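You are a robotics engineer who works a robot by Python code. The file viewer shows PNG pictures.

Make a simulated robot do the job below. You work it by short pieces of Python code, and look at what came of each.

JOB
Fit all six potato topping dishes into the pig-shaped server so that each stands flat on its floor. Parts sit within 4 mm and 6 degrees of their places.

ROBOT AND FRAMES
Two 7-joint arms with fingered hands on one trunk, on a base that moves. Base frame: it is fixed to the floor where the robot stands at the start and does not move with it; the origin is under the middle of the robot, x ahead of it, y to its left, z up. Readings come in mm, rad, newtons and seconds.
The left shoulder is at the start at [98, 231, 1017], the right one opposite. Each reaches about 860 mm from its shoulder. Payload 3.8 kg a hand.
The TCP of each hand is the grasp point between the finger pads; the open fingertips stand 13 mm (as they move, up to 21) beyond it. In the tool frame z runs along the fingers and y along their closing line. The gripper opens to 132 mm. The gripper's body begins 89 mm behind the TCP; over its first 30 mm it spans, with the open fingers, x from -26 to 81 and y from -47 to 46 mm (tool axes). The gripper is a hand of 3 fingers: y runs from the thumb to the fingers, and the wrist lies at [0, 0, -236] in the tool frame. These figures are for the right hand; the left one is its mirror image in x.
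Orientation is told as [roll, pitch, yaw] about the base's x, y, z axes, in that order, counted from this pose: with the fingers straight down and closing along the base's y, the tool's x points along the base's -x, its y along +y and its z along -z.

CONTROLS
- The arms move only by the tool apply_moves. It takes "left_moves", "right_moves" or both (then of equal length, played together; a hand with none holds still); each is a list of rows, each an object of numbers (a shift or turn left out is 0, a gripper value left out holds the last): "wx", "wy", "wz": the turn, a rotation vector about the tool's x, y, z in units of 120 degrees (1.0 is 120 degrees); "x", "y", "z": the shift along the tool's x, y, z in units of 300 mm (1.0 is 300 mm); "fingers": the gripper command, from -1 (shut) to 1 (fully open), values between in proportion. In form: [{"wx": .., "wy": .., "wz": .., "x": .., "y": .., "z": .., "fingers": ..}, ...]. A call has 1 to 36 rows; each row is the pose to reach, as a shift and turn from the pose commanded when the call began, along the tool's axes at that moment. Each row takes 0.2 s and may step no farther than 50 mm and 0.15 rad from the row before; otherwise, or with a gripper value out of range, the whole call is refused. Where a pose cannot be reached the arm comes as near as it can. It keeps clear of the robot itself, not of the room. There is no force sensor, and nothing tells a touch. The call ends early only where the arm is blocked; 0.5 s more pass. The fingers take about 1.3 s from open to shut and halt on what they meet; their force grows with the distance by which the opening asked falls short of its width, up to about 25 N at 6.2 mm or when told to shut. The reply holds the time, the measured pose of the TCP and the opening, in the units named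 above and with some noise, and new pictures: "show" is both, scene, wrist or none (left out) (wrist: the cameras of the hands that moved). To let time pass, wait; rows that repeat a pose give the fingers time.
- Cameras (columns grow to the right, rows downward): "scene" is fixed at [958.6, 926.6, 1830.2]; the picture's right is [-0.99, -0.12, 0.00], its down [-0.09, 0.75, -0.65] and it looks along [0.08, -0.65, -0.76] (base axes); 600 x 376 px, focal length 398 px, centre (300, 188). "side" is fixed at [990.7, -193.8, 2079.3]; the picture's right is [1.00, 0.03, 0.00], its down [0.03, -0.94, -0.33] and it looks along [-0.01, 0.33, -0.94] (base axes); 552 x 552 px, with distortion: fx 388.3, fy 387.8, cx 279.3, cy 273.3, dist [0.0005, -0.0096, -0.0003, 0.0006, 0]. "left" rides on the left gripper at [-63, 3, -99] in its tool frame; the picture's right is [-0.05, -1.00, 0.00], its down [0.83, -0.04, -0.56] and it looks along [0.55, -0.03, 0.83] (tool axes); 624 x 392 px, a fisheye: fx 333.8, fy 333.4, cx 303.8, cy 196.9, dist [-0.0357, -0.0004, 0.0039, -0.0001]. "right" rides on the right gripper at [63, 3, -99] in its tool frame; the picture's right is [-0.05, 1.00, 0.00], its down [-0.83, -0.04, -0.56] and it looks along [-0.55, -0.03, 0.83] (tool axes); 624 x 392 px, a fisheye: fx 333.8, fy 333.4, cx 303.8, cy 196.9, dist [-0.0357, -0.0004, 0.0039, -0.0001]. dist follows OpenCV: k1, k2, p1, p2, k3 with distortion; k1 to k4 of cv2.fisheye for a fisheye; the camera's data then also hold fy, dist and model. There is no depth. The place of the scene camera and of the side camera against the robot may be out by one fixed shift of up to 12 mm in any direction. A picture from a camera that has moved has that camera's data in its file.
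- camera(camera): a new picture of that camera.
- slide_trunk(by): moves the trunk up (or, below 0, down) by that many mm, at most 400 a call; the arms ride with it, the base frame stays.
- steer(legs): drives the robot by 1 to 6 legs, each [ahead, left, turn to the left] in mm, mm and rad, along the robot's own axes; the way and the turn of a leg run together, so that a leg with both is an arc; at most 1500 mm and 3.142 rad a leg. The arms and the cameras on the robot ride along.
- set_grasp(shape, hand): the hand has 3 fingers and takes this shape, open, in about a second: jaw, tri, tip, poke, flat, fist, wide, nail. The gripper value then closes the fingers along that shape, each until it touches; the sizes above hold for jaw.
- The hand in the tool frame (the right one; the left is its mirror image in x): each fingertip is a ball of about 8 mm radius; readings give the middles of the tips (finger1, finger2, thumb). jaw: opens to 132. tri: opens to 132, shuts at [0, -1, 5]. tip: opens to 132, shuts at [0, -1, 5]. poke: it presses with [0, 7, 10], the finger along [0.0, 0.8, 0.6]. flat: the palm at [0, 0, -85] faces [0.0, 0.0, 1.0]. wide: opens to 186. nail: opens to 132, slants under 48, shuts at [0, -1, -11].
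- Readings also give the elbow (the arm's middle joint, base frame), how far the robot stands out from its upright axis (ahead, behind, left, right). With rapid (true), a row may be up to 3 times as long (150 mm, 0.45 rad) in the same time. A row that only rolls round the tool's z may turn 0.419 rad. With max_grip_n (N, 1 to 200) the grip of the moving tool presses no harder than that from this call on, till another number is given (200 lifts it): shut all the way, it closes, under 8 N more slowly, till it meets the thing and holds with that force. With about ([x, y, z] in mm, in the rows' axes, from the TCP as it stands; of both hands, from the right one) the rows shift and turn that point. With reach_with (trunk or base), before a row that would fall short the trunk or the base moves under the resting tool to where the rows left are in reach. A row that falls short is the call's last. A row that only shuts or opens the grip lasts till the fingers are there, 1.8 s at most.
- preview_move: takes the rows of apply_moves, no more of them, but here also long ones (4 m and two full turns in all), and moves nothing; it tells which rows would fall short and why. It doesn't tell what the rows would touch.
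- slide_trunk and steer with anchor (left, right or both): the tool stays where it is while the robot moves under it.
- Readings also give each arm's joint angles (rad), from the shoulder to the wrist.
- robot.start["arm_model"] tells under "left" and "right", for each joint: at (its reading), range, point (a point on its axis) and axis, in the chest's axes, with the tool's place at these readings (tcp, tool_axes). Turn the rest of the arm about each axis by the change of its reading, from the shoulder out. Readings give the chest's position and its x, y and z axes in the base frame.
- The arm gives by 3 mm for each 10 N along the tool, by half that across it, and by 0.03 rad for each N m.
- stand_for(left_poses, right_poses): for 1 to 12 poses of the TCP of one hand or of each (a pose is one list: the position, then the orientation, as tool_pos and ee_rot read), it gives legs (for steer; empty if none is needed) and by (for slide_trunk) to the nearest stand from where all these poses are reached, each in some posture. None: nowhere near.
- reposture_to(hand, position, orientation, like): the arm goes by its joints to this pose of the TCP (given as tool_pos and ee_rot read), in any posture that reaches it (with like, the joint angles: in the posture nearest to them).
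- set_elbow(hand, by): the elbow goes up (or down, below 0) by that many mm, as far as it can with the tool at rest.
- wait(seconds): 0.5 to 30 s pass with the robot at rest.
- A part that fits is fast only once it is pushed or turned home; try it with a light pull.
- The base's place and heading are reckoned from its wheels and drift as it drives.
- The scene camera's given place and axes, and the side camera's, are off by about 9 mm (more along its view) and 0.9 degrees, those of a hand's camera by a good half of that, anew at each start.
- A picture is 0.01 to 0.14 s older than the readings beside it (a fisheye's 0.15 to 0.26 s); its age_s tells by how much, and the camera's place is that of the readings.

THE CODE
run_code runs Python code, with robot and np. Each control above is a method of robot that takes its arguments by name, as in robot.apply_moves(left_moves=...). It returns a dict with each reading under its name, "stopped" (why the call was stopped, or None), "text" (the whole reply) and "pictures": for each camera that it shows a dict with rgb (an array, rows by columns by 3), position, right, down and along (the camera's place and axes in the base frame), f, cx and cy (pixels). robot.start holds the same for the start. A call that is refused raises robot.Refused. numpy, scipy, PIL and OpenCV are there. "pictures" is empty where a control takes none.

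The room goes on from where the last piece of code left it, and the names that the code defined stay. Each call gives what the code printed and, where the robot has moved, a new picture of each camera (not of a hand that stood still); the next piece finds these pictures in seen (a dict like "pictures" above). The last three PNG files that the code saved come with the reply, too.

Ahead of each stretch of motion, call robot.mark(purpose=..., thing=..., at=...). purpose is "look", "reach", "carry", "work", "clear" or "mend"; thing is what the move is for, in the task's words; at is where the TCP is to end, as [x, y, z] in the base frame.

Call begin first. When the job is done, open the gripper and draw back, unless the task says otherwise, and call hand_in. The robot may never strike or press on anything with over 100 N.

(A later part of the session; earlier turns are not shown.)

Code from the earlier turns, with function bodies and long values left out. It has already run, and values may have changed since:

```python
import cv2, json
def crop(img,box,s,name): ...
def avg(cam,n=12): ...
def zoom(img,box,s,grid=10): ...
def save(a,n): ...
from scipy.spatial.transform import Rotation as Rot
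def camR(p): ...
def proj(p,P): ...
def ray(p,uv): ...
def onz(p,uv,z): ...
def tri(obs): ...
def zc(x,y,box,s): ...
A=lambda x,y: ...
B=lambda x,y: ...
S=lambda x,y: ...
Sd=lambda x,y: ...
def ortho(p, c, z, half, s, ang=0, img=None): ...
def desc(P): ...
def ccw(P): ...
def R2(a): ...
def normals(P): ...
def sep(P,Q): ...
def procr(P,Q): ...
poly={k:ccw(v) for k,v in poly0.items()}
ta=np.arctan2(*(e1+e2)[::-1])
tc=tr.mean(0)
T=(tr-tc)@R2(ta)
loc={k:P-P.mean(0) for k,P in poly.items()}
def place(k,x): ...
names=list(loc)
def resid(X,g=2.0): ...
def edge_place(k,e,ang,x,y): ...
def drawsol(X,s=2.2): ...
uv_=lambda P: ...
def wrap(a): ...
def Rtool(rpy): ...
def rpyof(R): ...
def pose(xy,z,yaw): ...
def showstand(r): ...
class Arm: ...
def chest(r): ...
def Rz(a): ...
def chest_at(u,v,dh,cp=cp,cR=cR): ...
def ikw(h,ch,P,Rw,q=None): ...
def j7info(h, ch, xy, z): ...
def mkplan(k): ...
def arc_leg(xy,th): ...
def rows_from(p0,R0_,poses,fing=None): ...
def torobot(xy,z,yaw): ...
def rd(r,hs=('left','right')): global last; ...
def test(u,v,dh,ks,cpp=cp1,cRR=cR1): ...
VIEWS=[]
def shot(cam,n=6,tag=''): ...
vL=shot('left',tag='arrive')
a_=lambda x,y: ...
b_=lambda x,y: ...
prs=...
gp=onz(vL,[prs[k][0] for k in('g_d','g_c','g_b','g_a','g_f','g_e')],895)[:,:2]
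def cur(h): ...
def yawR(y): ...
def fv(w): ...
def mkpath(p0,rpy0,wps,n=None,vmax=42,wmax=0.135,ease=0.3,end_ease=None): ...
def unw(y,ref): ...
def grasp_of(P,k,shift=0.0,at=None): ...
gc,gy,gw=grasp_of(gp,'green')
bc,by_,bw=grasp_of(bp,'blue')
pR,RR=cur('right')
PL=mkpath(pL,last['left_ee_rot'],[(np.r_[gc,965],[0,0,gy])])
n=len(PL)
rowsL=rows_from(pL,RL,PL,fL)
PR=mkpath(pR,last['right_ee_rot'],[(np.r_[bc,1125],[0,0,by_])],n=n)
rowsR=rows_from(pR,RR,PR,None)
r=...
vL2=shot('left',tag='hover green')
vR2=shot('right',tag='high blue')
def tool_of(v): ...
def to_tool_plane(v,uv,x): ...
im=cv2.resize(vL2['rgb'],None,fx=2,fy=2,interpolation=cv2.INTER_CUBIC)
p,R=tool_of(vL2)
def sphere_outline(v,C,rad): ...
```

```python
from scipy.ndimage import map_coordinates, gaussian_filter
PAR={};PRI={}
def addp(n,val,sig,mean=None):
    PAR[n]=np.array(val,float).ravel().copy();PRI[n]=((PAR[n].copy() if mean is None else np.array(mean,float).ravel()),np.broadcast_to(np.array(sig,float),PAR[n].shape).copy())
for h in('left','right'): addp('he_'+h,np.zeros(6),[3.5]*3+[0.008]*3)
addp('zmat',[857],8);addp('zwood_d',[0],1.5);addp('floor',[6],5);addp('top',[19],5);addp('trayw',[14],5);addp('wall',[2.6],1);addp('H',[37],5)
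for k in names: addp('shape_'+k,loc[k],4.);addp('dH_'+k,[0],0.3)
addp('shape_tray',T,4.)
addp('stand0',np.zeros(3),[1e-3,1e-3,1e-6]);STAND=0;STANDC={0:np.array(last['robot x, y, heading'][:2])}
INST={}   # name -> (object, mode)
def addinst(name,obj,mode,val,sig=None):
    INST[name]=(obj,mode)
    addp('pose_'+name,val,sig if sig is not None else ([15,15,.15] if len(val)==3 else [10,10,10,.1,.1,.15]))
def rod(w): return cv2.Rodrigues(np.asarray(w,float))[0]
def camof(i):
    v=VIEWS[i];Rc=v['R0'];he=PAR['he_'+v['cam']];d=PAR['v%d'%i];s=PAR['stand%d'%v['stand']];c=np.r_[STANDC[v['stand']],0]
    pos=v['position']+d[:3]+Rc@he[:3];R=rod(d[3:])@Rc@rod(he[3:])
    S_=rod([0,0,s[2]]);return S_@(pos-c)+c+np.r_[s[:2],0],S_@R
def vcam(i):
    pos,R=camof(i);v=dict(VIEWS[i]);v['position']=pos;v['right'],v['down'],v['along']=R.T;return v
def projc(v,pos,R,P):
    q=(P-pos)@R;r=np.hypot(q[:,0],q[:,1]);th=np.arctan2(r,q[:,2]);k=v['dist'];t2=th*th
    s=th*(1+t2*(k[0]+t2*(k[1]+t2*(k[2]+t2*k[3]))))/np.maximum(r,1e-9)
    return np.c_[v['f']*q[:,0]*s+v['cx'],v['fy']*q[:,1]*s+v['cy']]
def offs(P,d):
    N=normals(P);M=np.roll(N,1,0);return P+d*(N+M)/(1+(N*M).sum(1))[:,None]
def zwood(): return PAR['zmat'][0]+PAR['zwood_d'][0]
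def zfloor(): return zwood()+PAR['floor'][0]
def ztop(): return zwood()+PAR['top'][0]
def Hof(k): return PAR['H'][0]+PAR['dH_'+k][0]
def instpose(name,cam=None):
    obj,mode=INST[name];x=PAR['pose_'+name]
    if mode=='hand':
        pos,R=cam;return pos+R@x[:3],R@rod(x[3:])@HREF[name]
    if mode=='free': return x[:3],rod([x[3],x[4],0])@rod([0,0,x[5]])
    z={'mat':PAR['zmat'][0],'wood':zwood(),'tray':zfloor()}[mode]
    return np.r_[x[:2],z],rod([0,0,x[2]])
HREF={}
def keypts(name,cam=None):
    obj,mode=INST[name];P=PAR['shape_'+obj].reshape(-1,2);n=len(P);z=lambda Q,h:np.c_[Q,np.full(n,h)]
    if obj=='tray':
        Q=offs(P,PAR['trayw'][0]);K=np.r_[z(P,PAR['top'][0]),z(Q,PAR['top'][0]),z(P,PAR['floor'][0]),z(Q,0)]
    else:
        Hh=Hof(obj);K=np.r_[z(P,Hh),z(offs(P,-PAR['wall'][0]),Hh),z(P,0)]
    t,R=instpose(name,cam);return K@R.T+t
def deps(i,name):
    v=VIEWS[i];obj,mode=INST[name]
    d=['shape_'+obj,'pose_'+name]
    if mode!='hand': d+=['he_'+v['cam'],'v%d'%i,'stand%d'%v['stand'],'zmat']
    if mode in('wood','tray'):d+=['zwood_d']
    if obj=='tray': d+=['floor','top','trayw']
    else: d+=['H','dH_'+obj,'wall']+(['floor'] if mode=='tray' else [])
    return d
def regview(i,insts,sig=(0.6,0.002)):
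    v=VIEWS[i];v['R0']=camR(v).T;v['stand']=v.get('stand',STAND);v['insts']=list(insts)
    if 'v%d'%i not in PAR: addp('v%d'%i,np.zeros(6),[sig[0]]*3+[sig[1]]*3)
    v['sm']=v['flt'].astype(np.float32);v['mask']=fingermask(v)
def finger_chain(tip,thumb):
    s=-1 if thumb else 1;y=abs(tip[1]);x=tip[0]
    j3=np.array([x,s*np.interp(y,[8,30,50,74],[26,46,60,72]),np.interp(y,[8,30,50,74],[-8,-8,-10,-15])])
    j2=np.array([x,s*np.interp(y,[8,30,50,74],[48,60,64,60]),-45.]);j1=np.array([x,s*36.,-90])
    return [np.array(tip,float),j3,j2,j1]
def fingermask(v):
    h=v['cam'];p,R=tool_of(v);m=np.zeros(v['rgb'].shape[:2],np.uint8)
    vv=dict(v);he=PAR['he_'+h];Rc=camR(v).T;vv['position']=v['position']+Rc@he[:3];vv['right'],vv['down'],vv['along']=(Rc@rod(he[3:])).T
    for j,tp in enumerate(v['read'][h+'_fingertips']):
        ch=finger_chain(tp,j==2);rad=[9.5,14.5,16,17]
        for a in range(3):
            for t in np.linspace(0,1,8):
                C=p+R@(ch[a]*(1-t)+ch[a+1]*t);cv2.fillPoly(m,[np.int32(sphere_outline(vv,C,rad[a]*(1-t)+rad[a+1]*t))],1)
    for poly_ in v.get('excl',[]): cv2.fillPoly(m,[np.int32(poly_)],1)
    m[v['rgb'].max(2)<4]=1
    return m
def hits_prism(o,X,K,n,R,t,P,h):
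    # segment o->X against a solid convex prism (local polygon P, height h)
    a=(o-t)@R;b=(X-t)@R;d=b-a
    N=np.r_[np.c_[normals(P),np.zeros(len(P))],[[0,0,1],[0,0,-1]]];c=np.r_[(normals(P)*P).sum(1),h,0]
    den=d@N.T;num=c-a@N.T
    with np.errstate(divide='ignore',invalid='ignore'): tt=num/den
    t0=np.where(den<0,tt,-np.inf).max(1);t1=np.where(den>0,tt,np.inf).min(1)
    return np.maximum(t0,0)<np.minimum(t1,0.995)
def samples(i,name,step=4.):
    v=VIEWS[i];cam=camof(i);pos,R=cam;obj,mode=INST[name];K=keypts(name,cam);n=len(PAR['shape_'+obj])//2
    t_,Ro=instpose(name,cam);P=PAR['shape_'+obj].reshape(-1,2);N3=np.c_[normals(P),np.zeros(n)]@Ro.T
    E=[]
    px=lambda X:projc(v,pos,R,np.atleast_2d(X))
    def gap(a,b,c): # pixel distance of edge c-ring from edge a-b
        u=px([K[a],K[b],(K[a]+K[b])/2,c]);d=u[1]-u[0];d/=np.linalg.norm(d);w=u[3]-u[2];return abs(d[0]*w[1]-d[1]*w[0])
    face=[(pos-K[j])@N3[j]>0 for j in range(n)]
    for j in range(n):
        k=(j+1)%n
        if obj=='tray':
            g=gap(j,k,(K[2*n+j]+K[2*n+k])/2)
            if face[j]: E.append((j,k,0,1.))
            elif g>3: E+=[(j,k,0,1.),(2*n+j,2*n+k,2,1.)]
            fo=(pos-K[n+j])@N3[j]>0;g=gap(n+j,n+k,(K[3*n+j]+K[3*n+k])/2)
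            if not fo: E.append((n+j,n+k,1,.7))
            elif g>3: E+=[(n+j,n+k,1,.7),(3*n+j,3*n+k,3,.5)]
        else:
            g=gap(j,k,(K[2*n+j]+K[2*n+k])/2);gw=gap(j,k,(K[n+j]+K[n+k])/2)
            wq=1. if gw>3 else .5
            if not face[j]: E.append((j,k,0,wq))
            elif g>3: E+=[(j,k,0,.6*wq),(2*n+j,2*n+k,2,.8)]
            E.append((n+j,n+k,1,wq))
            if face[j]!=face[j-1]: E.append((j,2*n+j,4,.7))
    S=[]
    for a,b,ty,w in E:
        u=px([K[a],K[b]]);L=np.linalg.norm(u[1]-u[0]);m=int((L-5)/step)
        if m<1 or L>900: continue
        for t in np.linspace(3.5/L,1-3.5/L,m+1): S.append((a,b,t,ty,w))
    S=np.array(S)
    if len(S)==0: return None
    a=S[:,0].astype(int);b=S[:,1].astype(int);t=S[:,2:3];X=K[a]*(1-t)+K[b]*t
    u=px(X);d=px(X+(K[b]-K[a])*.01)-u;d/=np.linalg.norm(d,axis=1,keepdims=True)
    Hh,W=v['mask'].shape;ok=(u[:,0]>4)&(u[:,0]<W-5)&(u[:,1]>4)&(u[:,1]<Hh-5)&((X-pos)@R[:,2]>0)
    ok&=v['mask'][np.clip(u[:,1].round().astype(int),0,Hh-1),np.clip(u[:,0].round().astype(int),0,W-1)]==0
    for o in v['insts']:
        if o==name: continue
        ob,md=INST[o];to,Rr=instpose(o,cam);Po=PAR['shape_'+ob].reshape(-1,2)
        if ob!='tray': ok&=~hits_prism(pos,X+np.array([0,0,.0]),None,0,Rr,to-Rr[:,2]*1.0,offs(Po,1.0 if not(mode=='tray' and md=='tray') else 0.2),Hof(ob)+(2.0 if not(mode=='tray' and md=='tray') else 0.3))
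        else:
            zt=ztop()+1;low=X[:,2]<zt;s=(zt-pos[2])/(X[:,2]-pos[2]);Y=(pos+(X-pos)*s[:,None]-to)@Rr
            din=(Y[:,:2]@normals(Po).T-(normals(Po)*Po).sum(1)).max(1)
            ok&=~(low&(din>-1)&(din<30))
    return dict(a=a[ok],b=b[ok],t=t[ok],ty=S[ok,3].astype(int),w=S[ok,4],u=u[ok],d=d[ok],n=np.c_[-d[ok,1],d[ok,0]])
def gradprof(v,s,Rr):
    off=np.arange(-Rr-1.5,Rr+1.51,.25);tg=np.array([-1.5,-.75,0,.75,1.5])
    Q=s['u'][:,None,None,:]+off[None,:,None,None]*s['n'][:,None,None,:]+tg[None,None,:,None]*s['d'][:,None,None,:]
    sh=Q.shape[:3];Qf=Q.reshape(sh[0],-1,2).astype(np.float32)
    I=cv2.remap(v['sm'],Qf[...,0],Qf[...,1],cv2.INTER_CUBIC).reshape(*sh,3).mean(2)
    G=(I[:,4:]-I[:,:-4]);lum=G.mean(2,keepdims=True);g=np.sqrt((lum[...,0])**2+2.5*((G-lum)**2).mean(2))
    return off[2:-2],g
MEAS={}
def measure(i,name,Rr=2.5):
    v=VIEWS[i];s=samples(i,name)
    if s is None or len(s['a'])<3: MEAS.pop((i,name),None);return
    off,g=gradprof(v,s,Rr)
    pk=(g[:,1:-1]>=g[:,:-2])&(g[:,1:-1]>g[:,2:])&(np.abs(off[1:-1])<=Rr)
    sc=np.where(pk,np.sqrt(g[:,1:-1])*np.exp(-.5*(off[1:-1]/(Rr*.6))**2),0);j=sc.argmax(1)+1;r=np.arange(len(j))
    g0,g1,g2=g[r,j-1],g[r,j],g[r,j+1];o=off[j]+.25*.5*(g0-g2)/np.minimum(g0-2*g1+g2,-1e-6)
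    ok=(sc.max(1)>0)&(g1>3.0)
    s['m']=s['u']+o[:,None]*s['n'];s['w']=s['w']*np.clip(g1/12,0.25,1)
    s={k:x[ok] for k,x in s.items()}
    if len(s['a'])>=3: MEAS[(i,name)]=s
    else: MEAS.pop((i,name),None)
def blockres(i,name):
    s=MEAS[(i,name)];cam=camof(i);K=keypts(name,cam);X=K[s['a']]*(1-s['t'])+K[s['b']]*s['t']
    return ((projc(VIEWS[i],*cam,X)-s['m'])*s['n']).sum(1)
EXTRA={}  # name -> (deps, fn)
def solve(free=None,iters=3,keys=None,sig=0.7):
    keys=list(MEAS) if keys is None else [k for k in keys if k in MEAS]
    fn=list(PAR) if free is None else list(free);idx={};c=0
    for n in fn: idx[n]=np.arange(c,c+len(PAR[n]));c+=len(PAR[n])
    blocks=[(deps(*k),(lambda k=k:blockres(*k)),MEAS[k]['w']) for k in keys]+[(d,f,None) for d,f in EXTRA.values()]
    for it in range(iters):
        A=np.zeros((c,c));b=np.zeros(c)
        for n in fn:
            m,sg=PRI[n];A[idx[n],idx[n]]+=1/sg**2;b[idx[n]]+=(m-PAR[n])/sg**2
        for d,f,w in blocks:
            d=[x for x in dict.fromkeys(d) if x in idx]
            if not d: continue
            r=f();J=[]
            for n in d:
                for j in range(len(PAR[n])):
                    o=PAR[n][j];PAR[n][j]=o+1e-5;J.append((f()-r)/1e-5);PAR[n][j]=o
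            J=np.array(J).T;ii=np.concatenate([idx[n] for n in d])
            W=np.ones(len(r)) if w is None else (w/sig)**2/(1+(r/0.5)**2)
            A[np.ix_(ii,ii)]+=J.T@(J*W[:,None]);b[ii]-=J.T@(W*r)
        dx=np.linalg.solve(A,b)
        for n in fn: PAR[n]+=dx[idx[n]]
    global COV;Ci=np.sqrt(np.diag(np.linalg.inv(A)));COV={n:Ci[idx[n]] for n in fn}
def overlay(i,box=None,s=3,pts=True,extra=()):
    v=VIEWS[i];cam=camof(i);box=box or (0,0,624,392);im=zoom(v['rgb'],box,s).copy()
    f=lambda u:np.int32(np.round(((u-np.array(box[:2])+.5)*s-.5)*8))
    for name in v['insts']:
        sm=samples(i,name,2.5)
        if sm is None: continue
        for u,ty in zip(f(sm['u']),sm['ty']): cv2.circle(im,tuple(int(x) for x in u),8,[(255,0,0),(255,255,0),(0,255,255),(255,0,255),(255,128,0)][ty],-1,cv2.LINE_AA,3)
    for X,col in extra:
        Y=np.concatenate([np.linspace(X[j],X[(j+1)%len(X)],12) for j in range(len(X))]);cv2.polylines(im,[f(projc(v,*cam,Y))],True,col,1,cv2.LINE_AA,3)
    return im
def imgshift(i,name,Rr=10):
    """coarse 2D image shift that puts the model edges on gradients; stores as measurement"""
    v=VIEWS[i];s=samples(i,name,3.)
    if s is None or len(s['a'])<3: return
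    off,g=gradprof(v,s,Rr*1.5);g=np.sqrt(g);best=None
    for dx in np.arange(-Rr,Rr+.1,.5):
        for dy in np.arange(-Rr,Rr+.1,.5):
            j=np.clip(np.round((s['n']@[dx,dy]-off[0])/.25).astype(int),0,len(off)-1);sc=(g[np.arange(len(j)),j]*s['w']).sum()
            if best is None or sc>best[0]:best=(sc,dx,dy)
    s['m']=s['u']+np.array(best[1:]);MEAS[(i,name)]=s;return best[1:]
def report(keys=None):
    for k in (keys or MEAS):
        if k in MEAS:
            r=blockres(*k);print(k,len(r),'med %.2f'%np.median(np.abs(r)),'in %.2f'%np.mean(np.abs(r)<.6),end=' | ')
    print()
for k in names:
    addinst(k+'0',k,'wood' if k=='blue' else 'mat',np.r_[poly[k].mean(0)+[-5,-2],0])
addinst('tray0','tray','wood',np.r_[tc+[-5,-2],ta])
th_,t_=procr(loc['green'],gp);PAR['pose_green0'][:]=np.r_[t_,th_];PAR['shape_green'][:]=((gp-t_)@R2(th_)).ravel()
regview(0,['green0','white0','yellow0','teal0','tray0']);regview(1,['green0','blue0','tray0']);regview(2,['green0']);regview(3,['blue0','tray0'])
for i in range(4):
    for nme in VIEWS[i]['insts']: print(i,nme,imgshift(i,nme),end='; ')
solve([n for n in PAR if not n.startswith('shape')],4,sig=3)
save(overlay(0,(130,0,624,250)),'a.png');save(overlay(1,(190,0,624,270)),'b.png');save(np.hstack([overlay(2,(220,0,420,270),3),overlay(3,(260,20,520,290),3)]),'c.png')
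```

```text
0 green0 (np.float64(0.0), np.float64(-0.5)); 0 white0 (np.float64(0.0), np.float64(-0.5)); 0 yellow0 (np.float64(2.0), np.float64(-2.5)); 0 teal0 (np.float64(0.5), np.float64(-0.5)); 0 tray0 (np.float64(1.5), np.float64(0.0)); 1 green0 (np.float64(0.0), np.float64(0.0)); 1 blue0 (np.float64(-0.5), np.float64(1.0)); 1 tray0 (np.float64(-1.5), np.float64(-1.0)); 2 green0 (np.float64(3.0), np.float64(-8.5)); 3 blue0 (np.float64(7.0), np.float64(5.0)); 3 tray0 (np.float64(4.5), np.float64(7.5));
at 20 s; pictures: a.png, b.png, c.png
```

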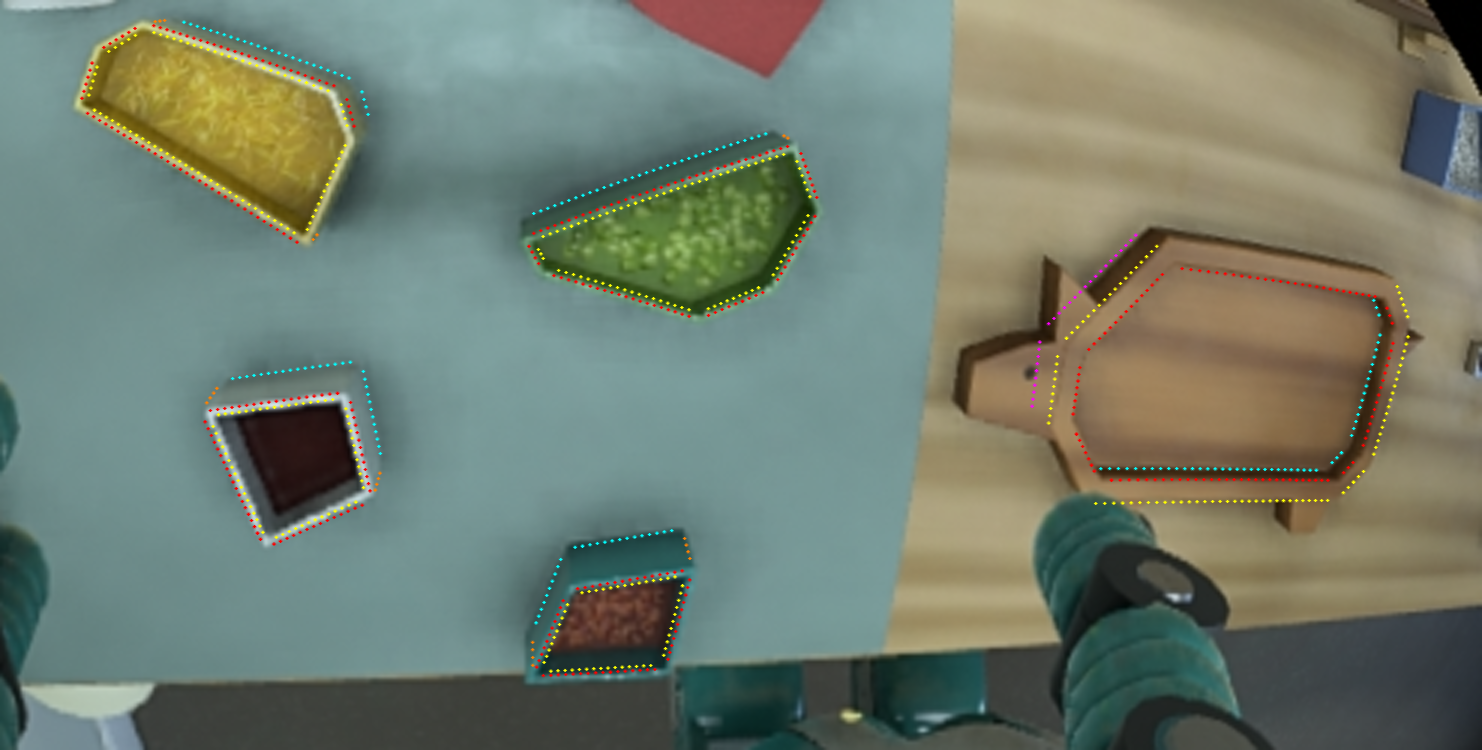

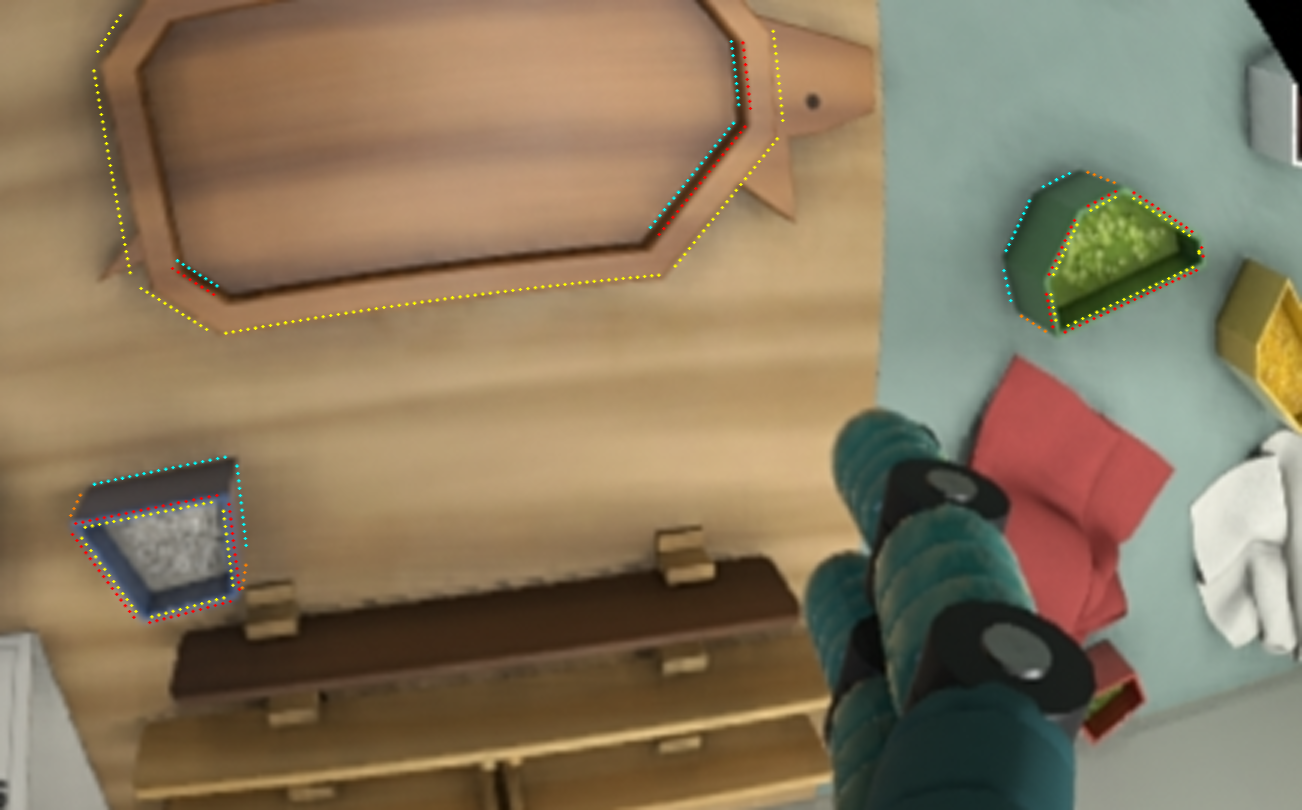

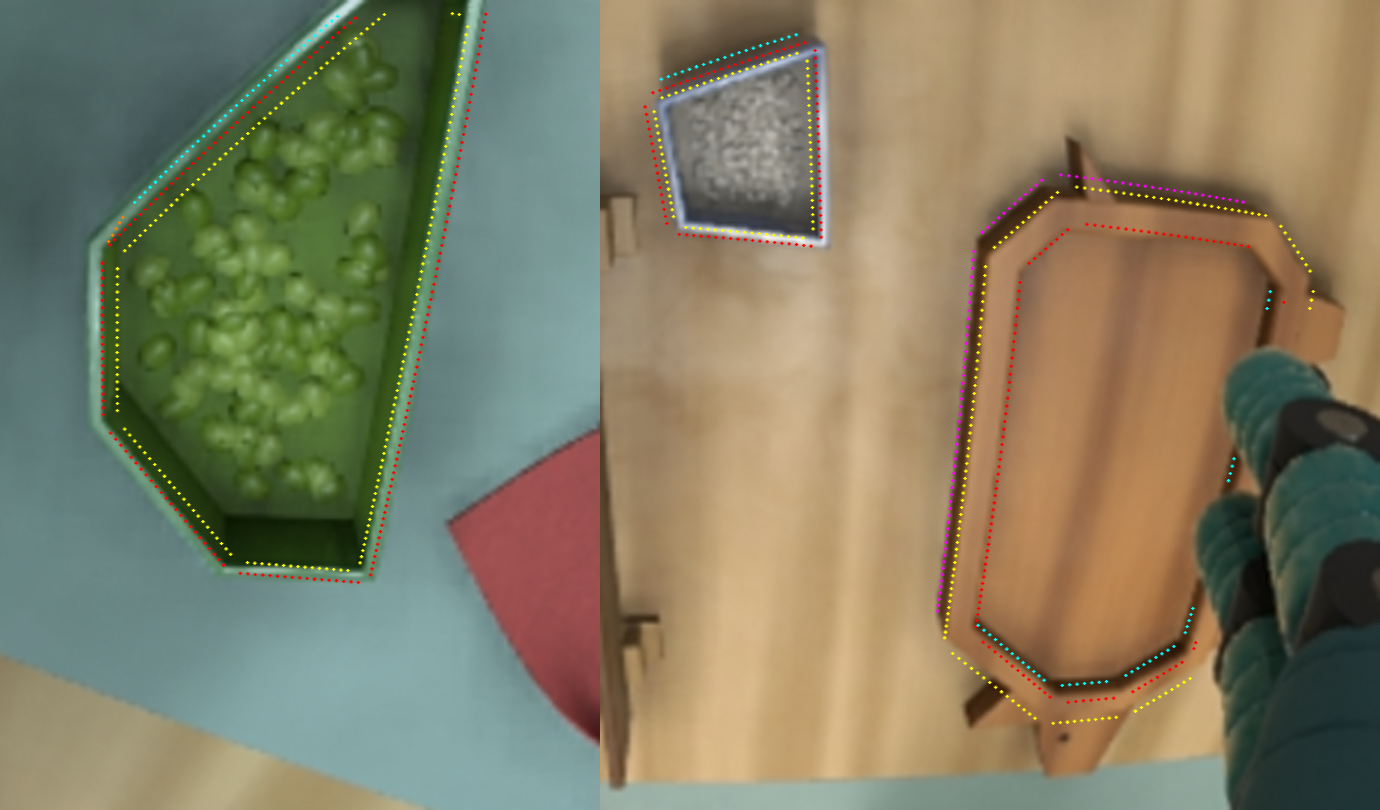

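```python
def addpts(i,name,ring,pts,sig=0.7):
    cam=camof(i);K=keypts(name,cam);n=len(PAR['shape_'+INST[name][0]])//2
    u=projc(VIEWS[i],*cam,K[ring*n:(ring+1)*n]);pts=np.array(pts,float)
    ii=np.array([ring*n+np.argmin(np.linalg.norm(u-q,axis=1)) for q in pts])
    def f():
        cam=camof(i);return ((projc(VIEWS[i],*cam,keypts(name,cam)[ii])-pts)/sig).ravel()
    EXTRA[('pts',i,name,ring)]=(deps(i,name),f)
def clearpts():
    for k in list(EXTRA):
        if k[0]=='pts':del EXTRA[k]
c_=lambda x,y: zc(x,y,(220,0),5)
d_=lambda x,y: zc(x,y,(260,20),4)
addpts(2,'green0',0,[c_(147,403),c_(152,707),c_(362,962),c_(626,967)])
addpts(0,'green0',0,[prs[k][0] for k in('g_a','g_b','g_c','g_d','g_e','g_f')]);addpts(1,'green0',0,[prs[k][1] for k in('g_a','g_b','g_c','g_d','g_e','g_f')])
addpts(0,'green0',2,[a_(776,133),a_(525,220)]);addpts(1,'green0',2,[b_(1013,303),b_(1004,260),b_(1034,194),b_(1079,171)])
addpts(1,'blue0',0,[b_(70,523),b_(143,620),b_(238,599),b_(229,492)]);addpts(1,'blue0',2,[b_(84,488),b_(236,458)])
addpts(3,'blue0',0,[d_(77,135),d_(299,58),d_(305,329),d_(105,305)])
addpts(3,'tray0',0,[d_(618,308),d_(560,362),d_(499,836),d_(609,923),d_(695,917),d_(782,870),d_(905,378),d_(868,331)])
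addpts(3,'tray0',2,[d_(503,825),d_(607,907),d_(690,902),d_(774,856)])
addpts(3,'tray0',1,[d_(603,265),d_(515,345),d_(460,845),d_(895,293)])
addpts(1,'tray0',0,[b_(167,19),b_(138,70),b_(180,269),b_(231,301),b_(650,249),b_(747,123),b_(740,43)])
addpts(1,'tray0',1,[b_(103,65),b_(222,333),b_(664,277)])
addpts(0,'tray0',0,[a_(1173,263),a_(1382,296),a_(1393,325),a_(1339,480),a_(1099,477),a_(1075,418),a_(1085,351)],1.0)
addpts(0,'white0',0,[a_(205,409),a_(347,393),a_(373,492),a_(266,547)]);addpts(0,'teal0',0,[a_(567,585),a_(694,568),a_(673,678),a_(527,683)])
addpts(0,'yellow0',0,[a_(75,103),a_(95,47),a_(141,20),a_(338,90),a_(357,141),a_(309,245)])
MEAS.clear();solve(iters=5)
def show(ns):
    for n in ns: print(n,PAR[n].round(4 if n[:2] in('he','st') or n[0]=='v' else 2),'+-',COV.get(n,np.zeros(1)).round(3))
show(['he_left','he_right','zmat','zwood_d','floor','top','trayw','wall','H','v0','v1','v2','v3'])
for k,(d,f) in EXTRA.items():print(k,np.abs(f()).max().round(1),end='; ')
_samples=samples
def samples(i,name,step=4.):
    s=_samples(i,name,step)
    if s is not None and INST[name][0]=='tray':
        keep=(s['ty']!=3)&~((s['ty']==1)&(s['a']==8+5))
        s={k:x[keep] for k,x in s.items()}
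    return s
def refit(views,free=None,Rs=(2.,1.5,1.5),names_=None,keys=None):
    for Rr in Rs:
        for i in views:
            for nme in VIEWS[i]['insts']:
                if names_ is None or nme in names_: measure(i,nme,Rr)
        solve(free,2,keys)
refit(range(4),Rs=(1.5,));clearpts();refit(range(4),Rs=(1.5,1.5))
print();report();show(['he_left','he_right','zmat','zwood_d','floor','top','trayw','wall','H','v0','v1','v2','v3'])
for k in names+['tray']:print(k,*desc(PAR['shape_'+k].reshape(-1,2)))
save(overlay(0,(130,0,624,250)),'a.png');save(overlay(1,(190,0,624,270)),'b.png');save(np.hstack([overlay(2,(220,0,420,270),3),overlay(3,(260,20,520,290),3)]),'c.png')
```

```text
he_left [-2.5774e+00  6.4640e-01  5.6831e+00 -3.1000e-03 -2.9000e-03  7.2000e-03] +- [1.354 2.062 2.358 0.006 0.004 0.004]
he_right [-1.4127e+00 -2.4694e+00 -5.9771e+00  3.6000e-03  4.0000e-04  8.1000e-03] +- [1.722 1.912 2.482 0.004 0.004 0.003]
zmat [861.21] +- [2.758]
zwood_d [-0.23] +- [1.194]
floor [8.08] +- [1.468]
top [15.15] +- [1.184]
trayw [13.25] +- [0.426]
wall [2.6] +- [1.]
H [35.46] +- [0.878]
v0 [-8.900e-02  2.620e-02  1.399e-01  1.000e-04  4.000e-04  3.000e-04] +- [0.593 0.595 0.588 0.002 0.002 0.002]
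v1 [ 0.1261  0.1722 -0.0979  0.0007 -0.0007  0.0017] +- [0.589 0.59  0.566 0.002 0.002 0.002]
v2 [-1.285e-01  1.610e-02 -2.687e-01  2.000e-04  0.000e+00 -8.000e-04] +- [0.592 0.591 0.586 0.002 0.002 0.002]
v3 [ 0.1005 -0.238   0.203  -0.0005 -0.0004 -0.0022] +- [0.592 0.591 0.571 0.002 0.002 0.002]
('pts', 2, 'green0', 0) 1.8; ('pts', 0, 'green0', 0) 1.1; ('pts', 1, 'green0', 0) 0.7; ('pts', 0, 'green0', 2) 1.3; ('pts', 1, 'green0', 2) 3.1; ('pts', 1, 'blue0', 0) 0.7; ('pts', 1, 'blue0', 2) 0.9; ('pts', 3, 'blue0', 0) 0.3; ('pts', 3, 'tray0', 0) 1.1; ('pts', 3, 'tray0', 2) 2.6; ('pts', 3, 'tray0', 1) 1.4; ('pts', 1, 'tray0', 0) 1.2; ('pts', 1, 'tray0', 1) 1.0; ('pts', 0, 'tray0', 0) 0.9; ('pts', 0, 'white0', 0) 0.2; ('pts', 0, 'teal0', 0) 0.3; ('pts', 0, 'yellow0', 0) 0.1; 
(0, 'green0') 130 med 0.12 in 0.98 | (0, 'white0') 97 med 0.31 in 0.87 | (0, 'yellow0') 126 med 0.14 in 0.94 | (0, 'teal0') 93 med 0.24 in 0.81 | (0, 'tray0') 147 med 0.17 in 0.94 | (1, 'green0') 80 med 0.23 in 0.78 | (1, 'blue0') 89 med 0.35 in 0.72 | (1, 'tray0') 117 med 0.22 in 0.91 | (2, 'green0') 250 med 0.33 in 0.75 | (3, 'blue0') 109 med 0.14 in 1.00 | (3, 'tray0') 140 med 0.18 in 0.91 | 
he_left [-9.2340e-01  8.4670e-01  4.1872e+00 -2.9000e-03 -6.3000e-03  2.4000e-03] +- [0.927 1.796 2.232 0.004 0.003 0.003]
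he_right [-1.2063e+00 -3.0660e-01 -3.3666e+00  9.7000e-03  1.0000e-03  5.2000e-03] +- [1.706 1.79  2.368 0.003 0.004 0.003]
zmat [859.12] +- [2.65]
zwood_d [0.48] +- [1.048]
floor [2.88] +- [0.996]
top [15.15] +- [0.928]
trayw [11.92] +- [0.208]
wall [2.53] +- [0.067]
H [37.17] +- [0.675]
v0 [-0.0706  0.026   0.0474  0.0003  0.0006 -0.    ] +- [0.59  0.593 0.575 0.002 0.002 0.002]
v1 [ 0.0756  0.0781  0.2356  0.0009 -0.0012  0.0003] +- [0.587 0.588 0.562 0.002 0.002 0.002]
v2 [-0.0678  0.0008 -0.1361  0.0005  0.0003 -0.0003] +- [0.591 0.59  0.571 0.002 0.002 0.002]
v3 [ 0.066  -0.1315 -0.1588 -0.0013 -0.0004 -0.0006] +- [0.591 0.589 0.567 0.002 0.002 0.002]
teal c [0. 0.] L [63.3 57.6 59.1 70.3] ang [ 98.  74. 120.  68.] area 3685
white c [0. 0.] L [48.9 63.3 70.6 57.4] ang [109.  93.  80.  79.] area 3536
yellow c [-0. -0.] L [ 21.4  84.2  22.6  26.  115.9  46.7] ang [137. 133. 134. 135. 101.  80.] area 5737
green c [0. 0.] L [ 33.8  39.2  30.6 111.8  15.3  68.3] ang [137. 143. 127.  94.  98. 121.] area 5116
red c [-0.  0.] L [57.5 51.2 39.4 60.1] ang [ 63. 100.  84. 113.] area 2540
blue c [-0.  0.] L [57.5 45.4 50.9 70.7] ang [ 73. 102. 105.  81.] area 3054
tray c [0. 0.] L [ 24.9  84.2  23.3 171.2  67.7  35.6  40.6 193.4] ang [133. 136. 135. 135. 132. 138. 144. 126.] area 25930
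at 20 s; pictures: a.png, b.png, c.png
```

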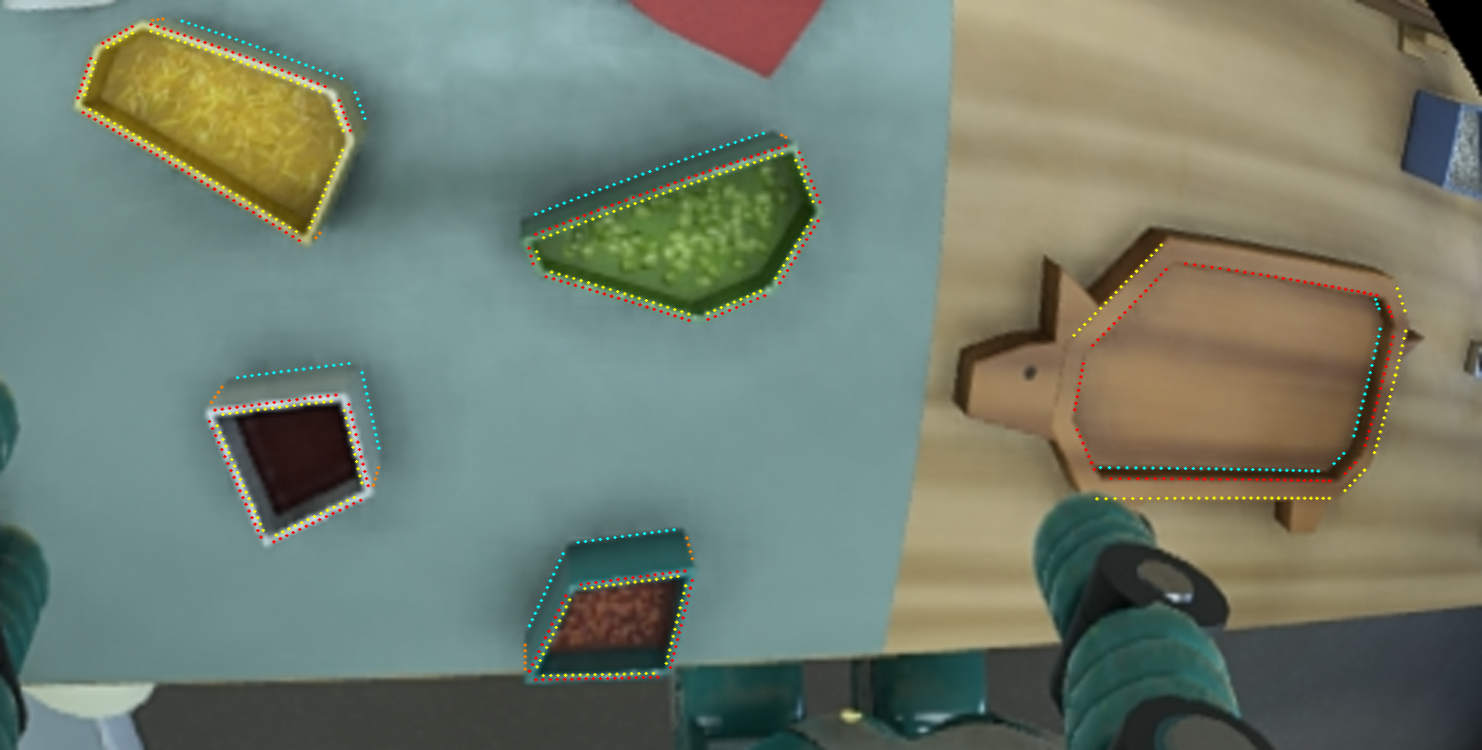

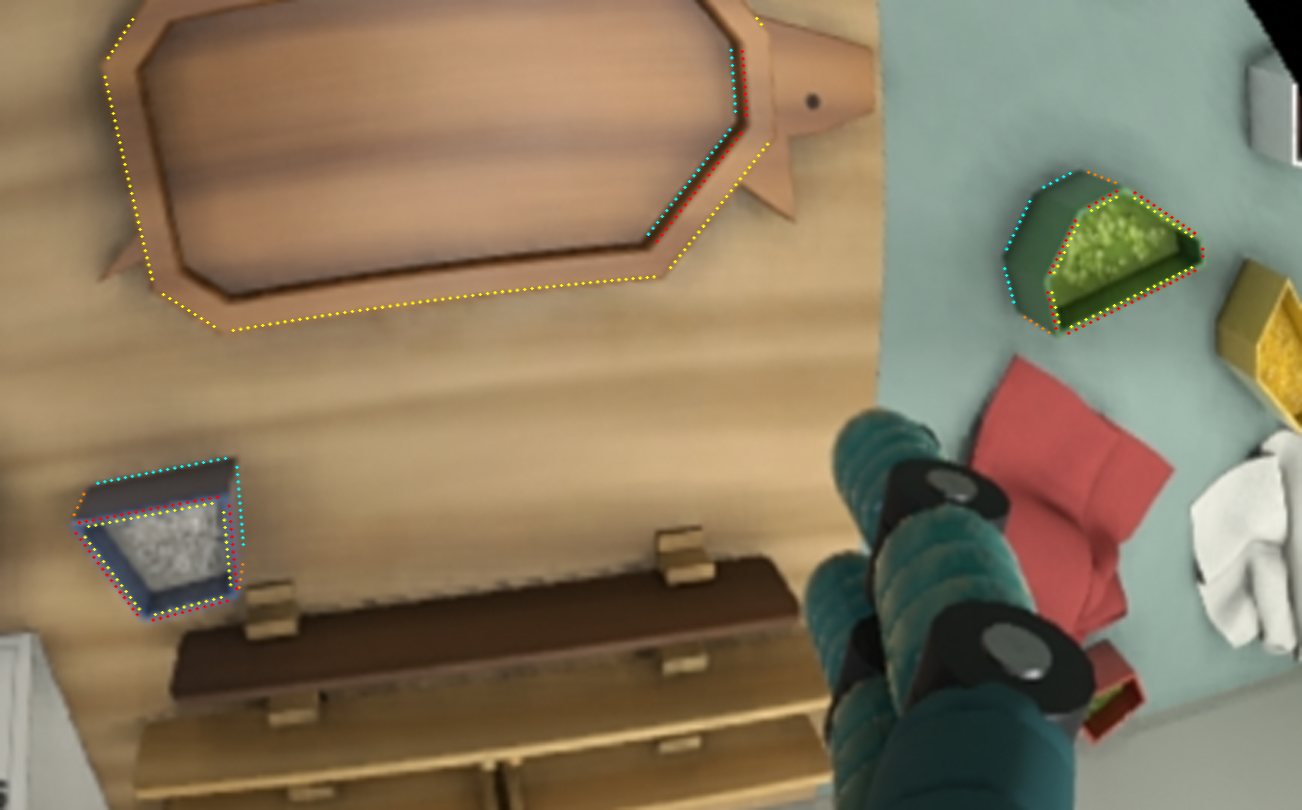

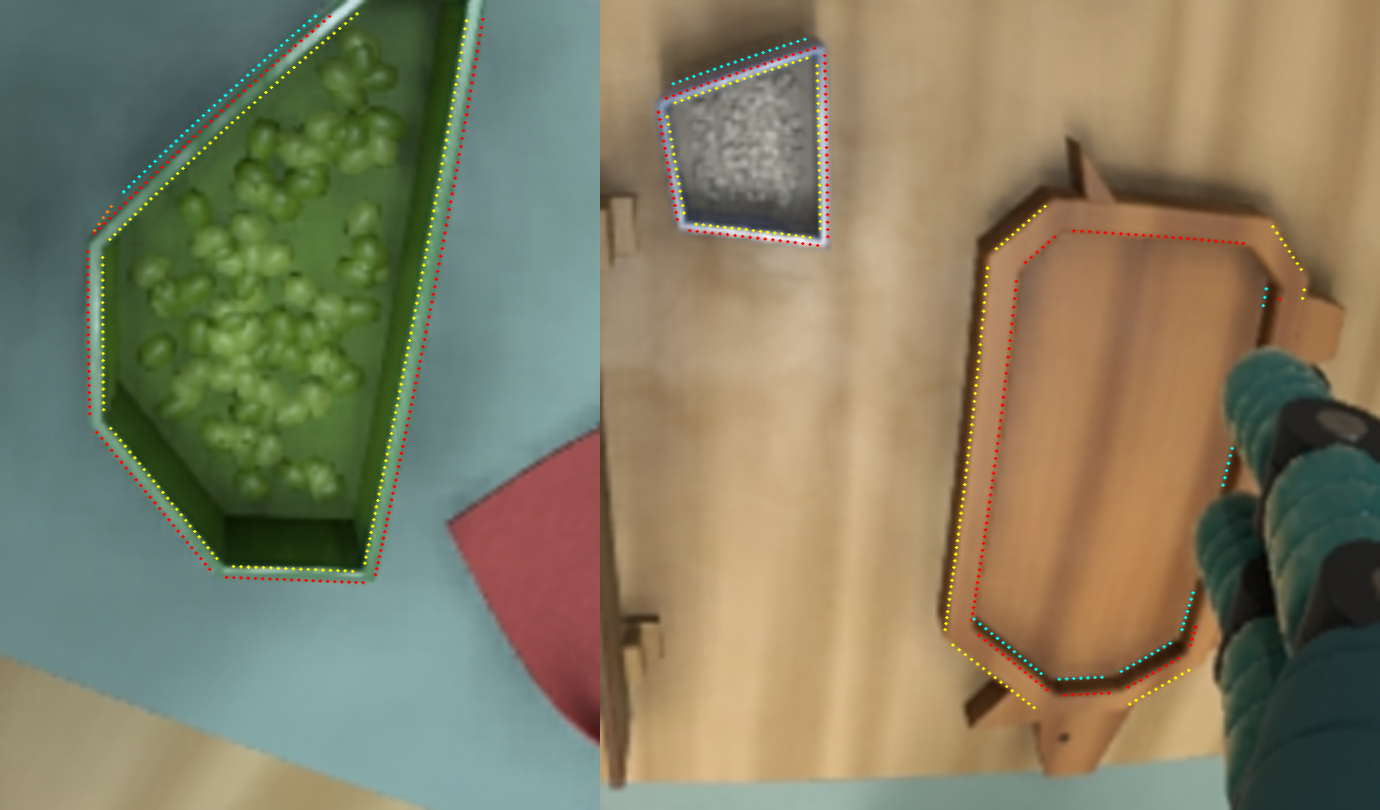

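```python
addp('tipr',[8.],0.5)
# nominal camera pose in the tool frame, averaged over views
def nomcam(h):
    ps=[];Rs=[]
    for v in VIEWS:
        if v['cam']==h:
            p,R=tool_of(v);ps.append(R.T@(v['position']-p));Rs.append(R.T@camR(v).T)
    return np.mean(ps,0),Rot.from_matrix(np.array(Rs)).mean().as_matrix(),np.std(ps,0)
pic0=[(robot.start['pictures'][h],robot.start,h) for h in('left','right')]
for p_,r_,h in pic0:
    R=Rtool(r_[h+'_ee_rot']);print(h,R.T@(p_['position']-np.array(r_[h+'_tool_pos'])),nomcam(h)[0])
NOM={'left':(np.array([-62.6,3.9,-98.2]),nomcam('left')[1]),'right':(np.array([62.6,3.6,-98.4]),nomcam('right')[1])}
def toolcam(h):
    p,R=NOM[h];he=PAR['he_'+h];return p+R@he[:3],R@rod(he[3:])
def tiparc(v,j,ang):
    h=v['cam'];pos,R=toolcam(h);C=np.array(v['read'][h+'_fingertips'][j]);ch=finger_chain(C,j==2)
    d=C-pos;D=np.linalg.norm(d);d/=D;a=ch[0]-ch[1];a=a-d*(a@d);a/=np.linalg.norm(a);b=np.cross(d,a);s=PAR['tipr'][0]/D
    return projc(v,pos,R,pos+100*(np.sqrt(1-s*s)*d+s*(np.outer(np.cos(ang),a)+np.outer(np.sin(ang),b)))),projc(v,pos,R,C[None])[0]
TIPM={}
def addtips(i,js=(0,1,2),Rr=6.):
    v=VIEWS[i];ang=np.radians(np.arange(-60,61,10.))
    for j in js:
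        u,c=tiparc(v,j,ang);n=u-c;n/=np.linalg.norm(n,axis=1,keepdims=True)
        off,g=gradprof(v,dict(u=u,n=n,d=np.c_[n[:,1],-n[:,0]]),Rr);m=u+off[g.argmax(1)][:,None]*n;TIPM[(i,j)]=m
        def f(v=v,j=j,m=m,n=n):
            r=((tiparc(v,j,ang)[0]-m)*n).sum(1);return np.sign(r)*np.sqrt(2*np.log1p(r*r/2))/3.0
        EXTRA[('tip',i,j)]=(['he_'+v['cam'],'tipr'],f)
for Rr in(10,6,4):
    addtips(0,(0,1,2),Rr);addtips(2,(0,1,2),Rr);addtips(1,(0,1,2),Rr);addtips(3,(0,1,2),Rr);solve(iters=3)
refit(range(4),Rs=(1.5,))
show(['he_left','he_right','zmat','zwood_d','floor','top','trayw','wall','H','tipr'])
ims=[]
for i in(0,2,3):
    im=zoom(VIEWS[i]['rgb'],(70,100,550,240),3).copy()
    for j in range(3):
        u,c=tiparc(VIEWS[i],j,np.linspace(0,6.28,40));cv2.polylines(im,[np.int32((u-[70,100]+.5)*3)],True,(255,0,0),1)
        for m in TIPM[(i,j)]:cv2.circle(im,tuple(int(x) for x in (m-[70,100]+.5)*3),1,(255,255,0),-1)
    ims.append(im)
save(np.vstack(ims),'a.png')
```

```text
left [ -62.49486875    5.06249488 -100.0051125 ] [-62.18708675   4.21431034 -97.61288752]
right [ 63.30286835   3.03549275 -99.39412781] [ 63.56640768   3.50593174 -97.96350491]
he_left [-6.2350e-01  2.9002e+00  1.8511e+00 -1.8000e-03 -4.9000e-03  3.0000e-03] +- [0.482 0.626 0.902 0.003 0.003 0.003]
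he_right [-2.0076e+00  2.5300e-01 -8.3215e+00  6.6000e-03 -7.0000e-04  3.5000e-03] +- [0.708 0.621 1.012 0.003 0.003 0.002]
zmat [861.99] +- [1.298]
zwood_d [0.72] +- [0.959]
floor [2.44] +- [0.964]
top [14.77] +- [0.904]
trayw [11.98] +- [0.2]
wall [2.52] +- [0.066]
H [37.3] +- [0.672]
tipr [8.01] +- [0.342]
at 20 s; pictures: a.png
```

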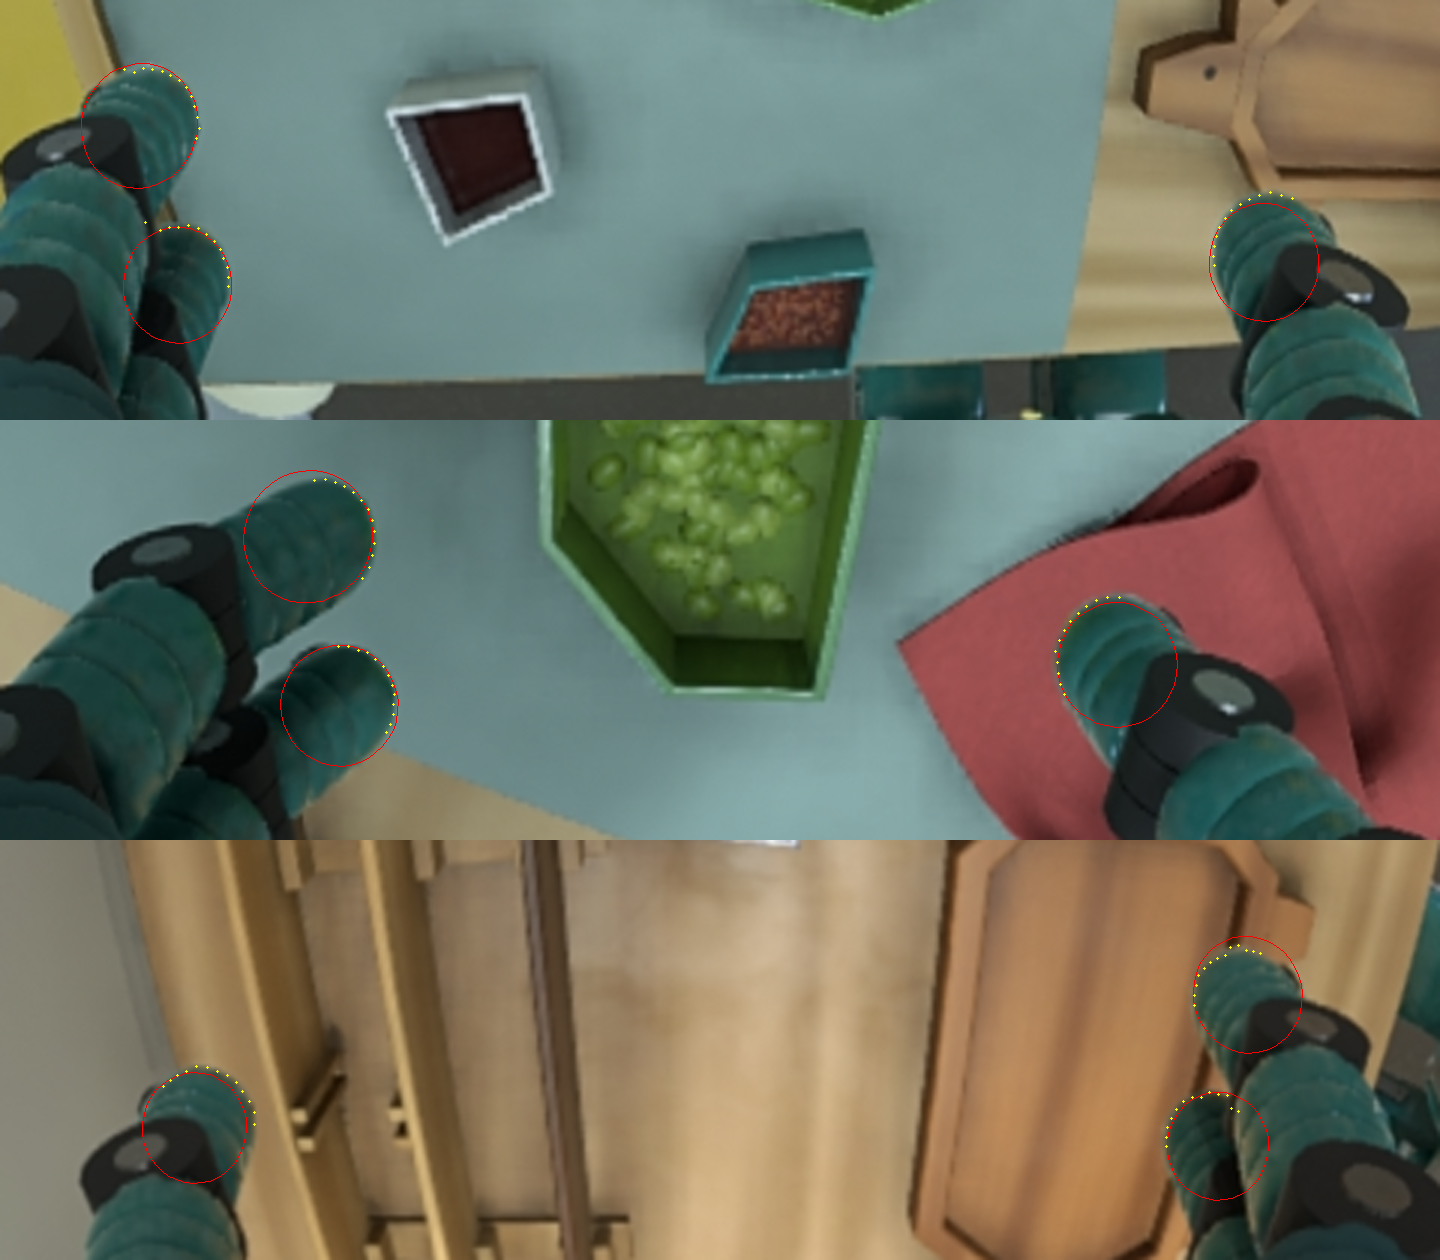

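```python
def toolpose(i):
    pos,R=camof(i);pc,Rc=toolcam(VIEWS[i]['cam']);Rt=R@Rc.T;return pos-Rt@pc,Rt
def worldpoly(name,cam=None):
    K=keypts(name,cam);n=len(PAR['shape_'+INST[name][0]])//2;return K[:n]
def centroid(P):
    c=P[:,0]*np.roll(P[:,1],-1)-P[:,1]*np.roll(P[:,0],-1);return ((P+np.roll(P,-1,0))*c[:,None]).sum(0)/(3*c.sum())
def run(h,p0,R0_,poses,fing=None,**kw):
    rows=rows_from(p0,R0_,poses,fing)
    r=robot.apply_moves(**{h+'_moves':rows},**kw);rd(r,(h,));print(r[h+'_fingertips']);return r
def prev(h,p0,R0_,poses):
    t=robot.preview_move(**{h+'_moves':rows_from(p0,R0_,poses)})['text'].split('\n')[0];print(len(poses),'rows:',t);return 'every row' in t
def mark(purpose,thing,p): robot.mark(purpose=purpose,thing=thing,at=[round(float(x),1) for x in p])
W_=worldpoly('green0');gc,gy,gw=grasp_of(W_[:,:2],'green');zg=W_[0,2]-11.5+6.5
p0,R0_=toolpose(2);print(p0,rpyof(R0_),gc,gy,gw,zg,centroid(W_[:,:2]))
P=mkpath(p0,rpyof(R0_),[(np.r_[gc,zg+25],[0,0,gy]),(np.r_[gc,zg],[0,0,gy])],n=7)
if prev('left',p0,R0_,P):
    mark('reach','green topping dish',P[-1][0])
    run('left',p0,R0_,P,[fv(w) for w in np.linspace(84,72,7)])
    v=shot('left',tag='at green');save(zoom(v['rgb'],(0,0,624,392),2),'a.png')
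```

```text
[1399.14742841  300.11213063  963.24546452] [-0.00131479 -0.00527509  1.1670584 ] [1398.78035507  303.31256809] 1.1618442840731382 57.521474084850375 894.2560320835134 [1405.23753015  305.94644514]
7 rows: every row is in reach
stopped None t 21.8
left [1397.5, 301.8, 894.3] [-0.001, 0.002, 1.158] w 70.8 q [2.292, 1.433, -1.897, 2.149, -1.347, 1.222, 1.587] elb [1491.2, 572.8, 1226.3]
base [952.4, 499.0, -0.915] chest [973.8, 472.6, 1100.8] trunk [-397.0, 85.0]
[[-11.6, 43.5, 4.1], [12.2, 43.9, 4.8], [-0.2, -45.1, 4.0]]
view 4 left at green [1420.3  361.3  993.6] [0. 0. 0.] [0. 0. 0.]
at 22 s; pictures: scene, left, side, a.png
```

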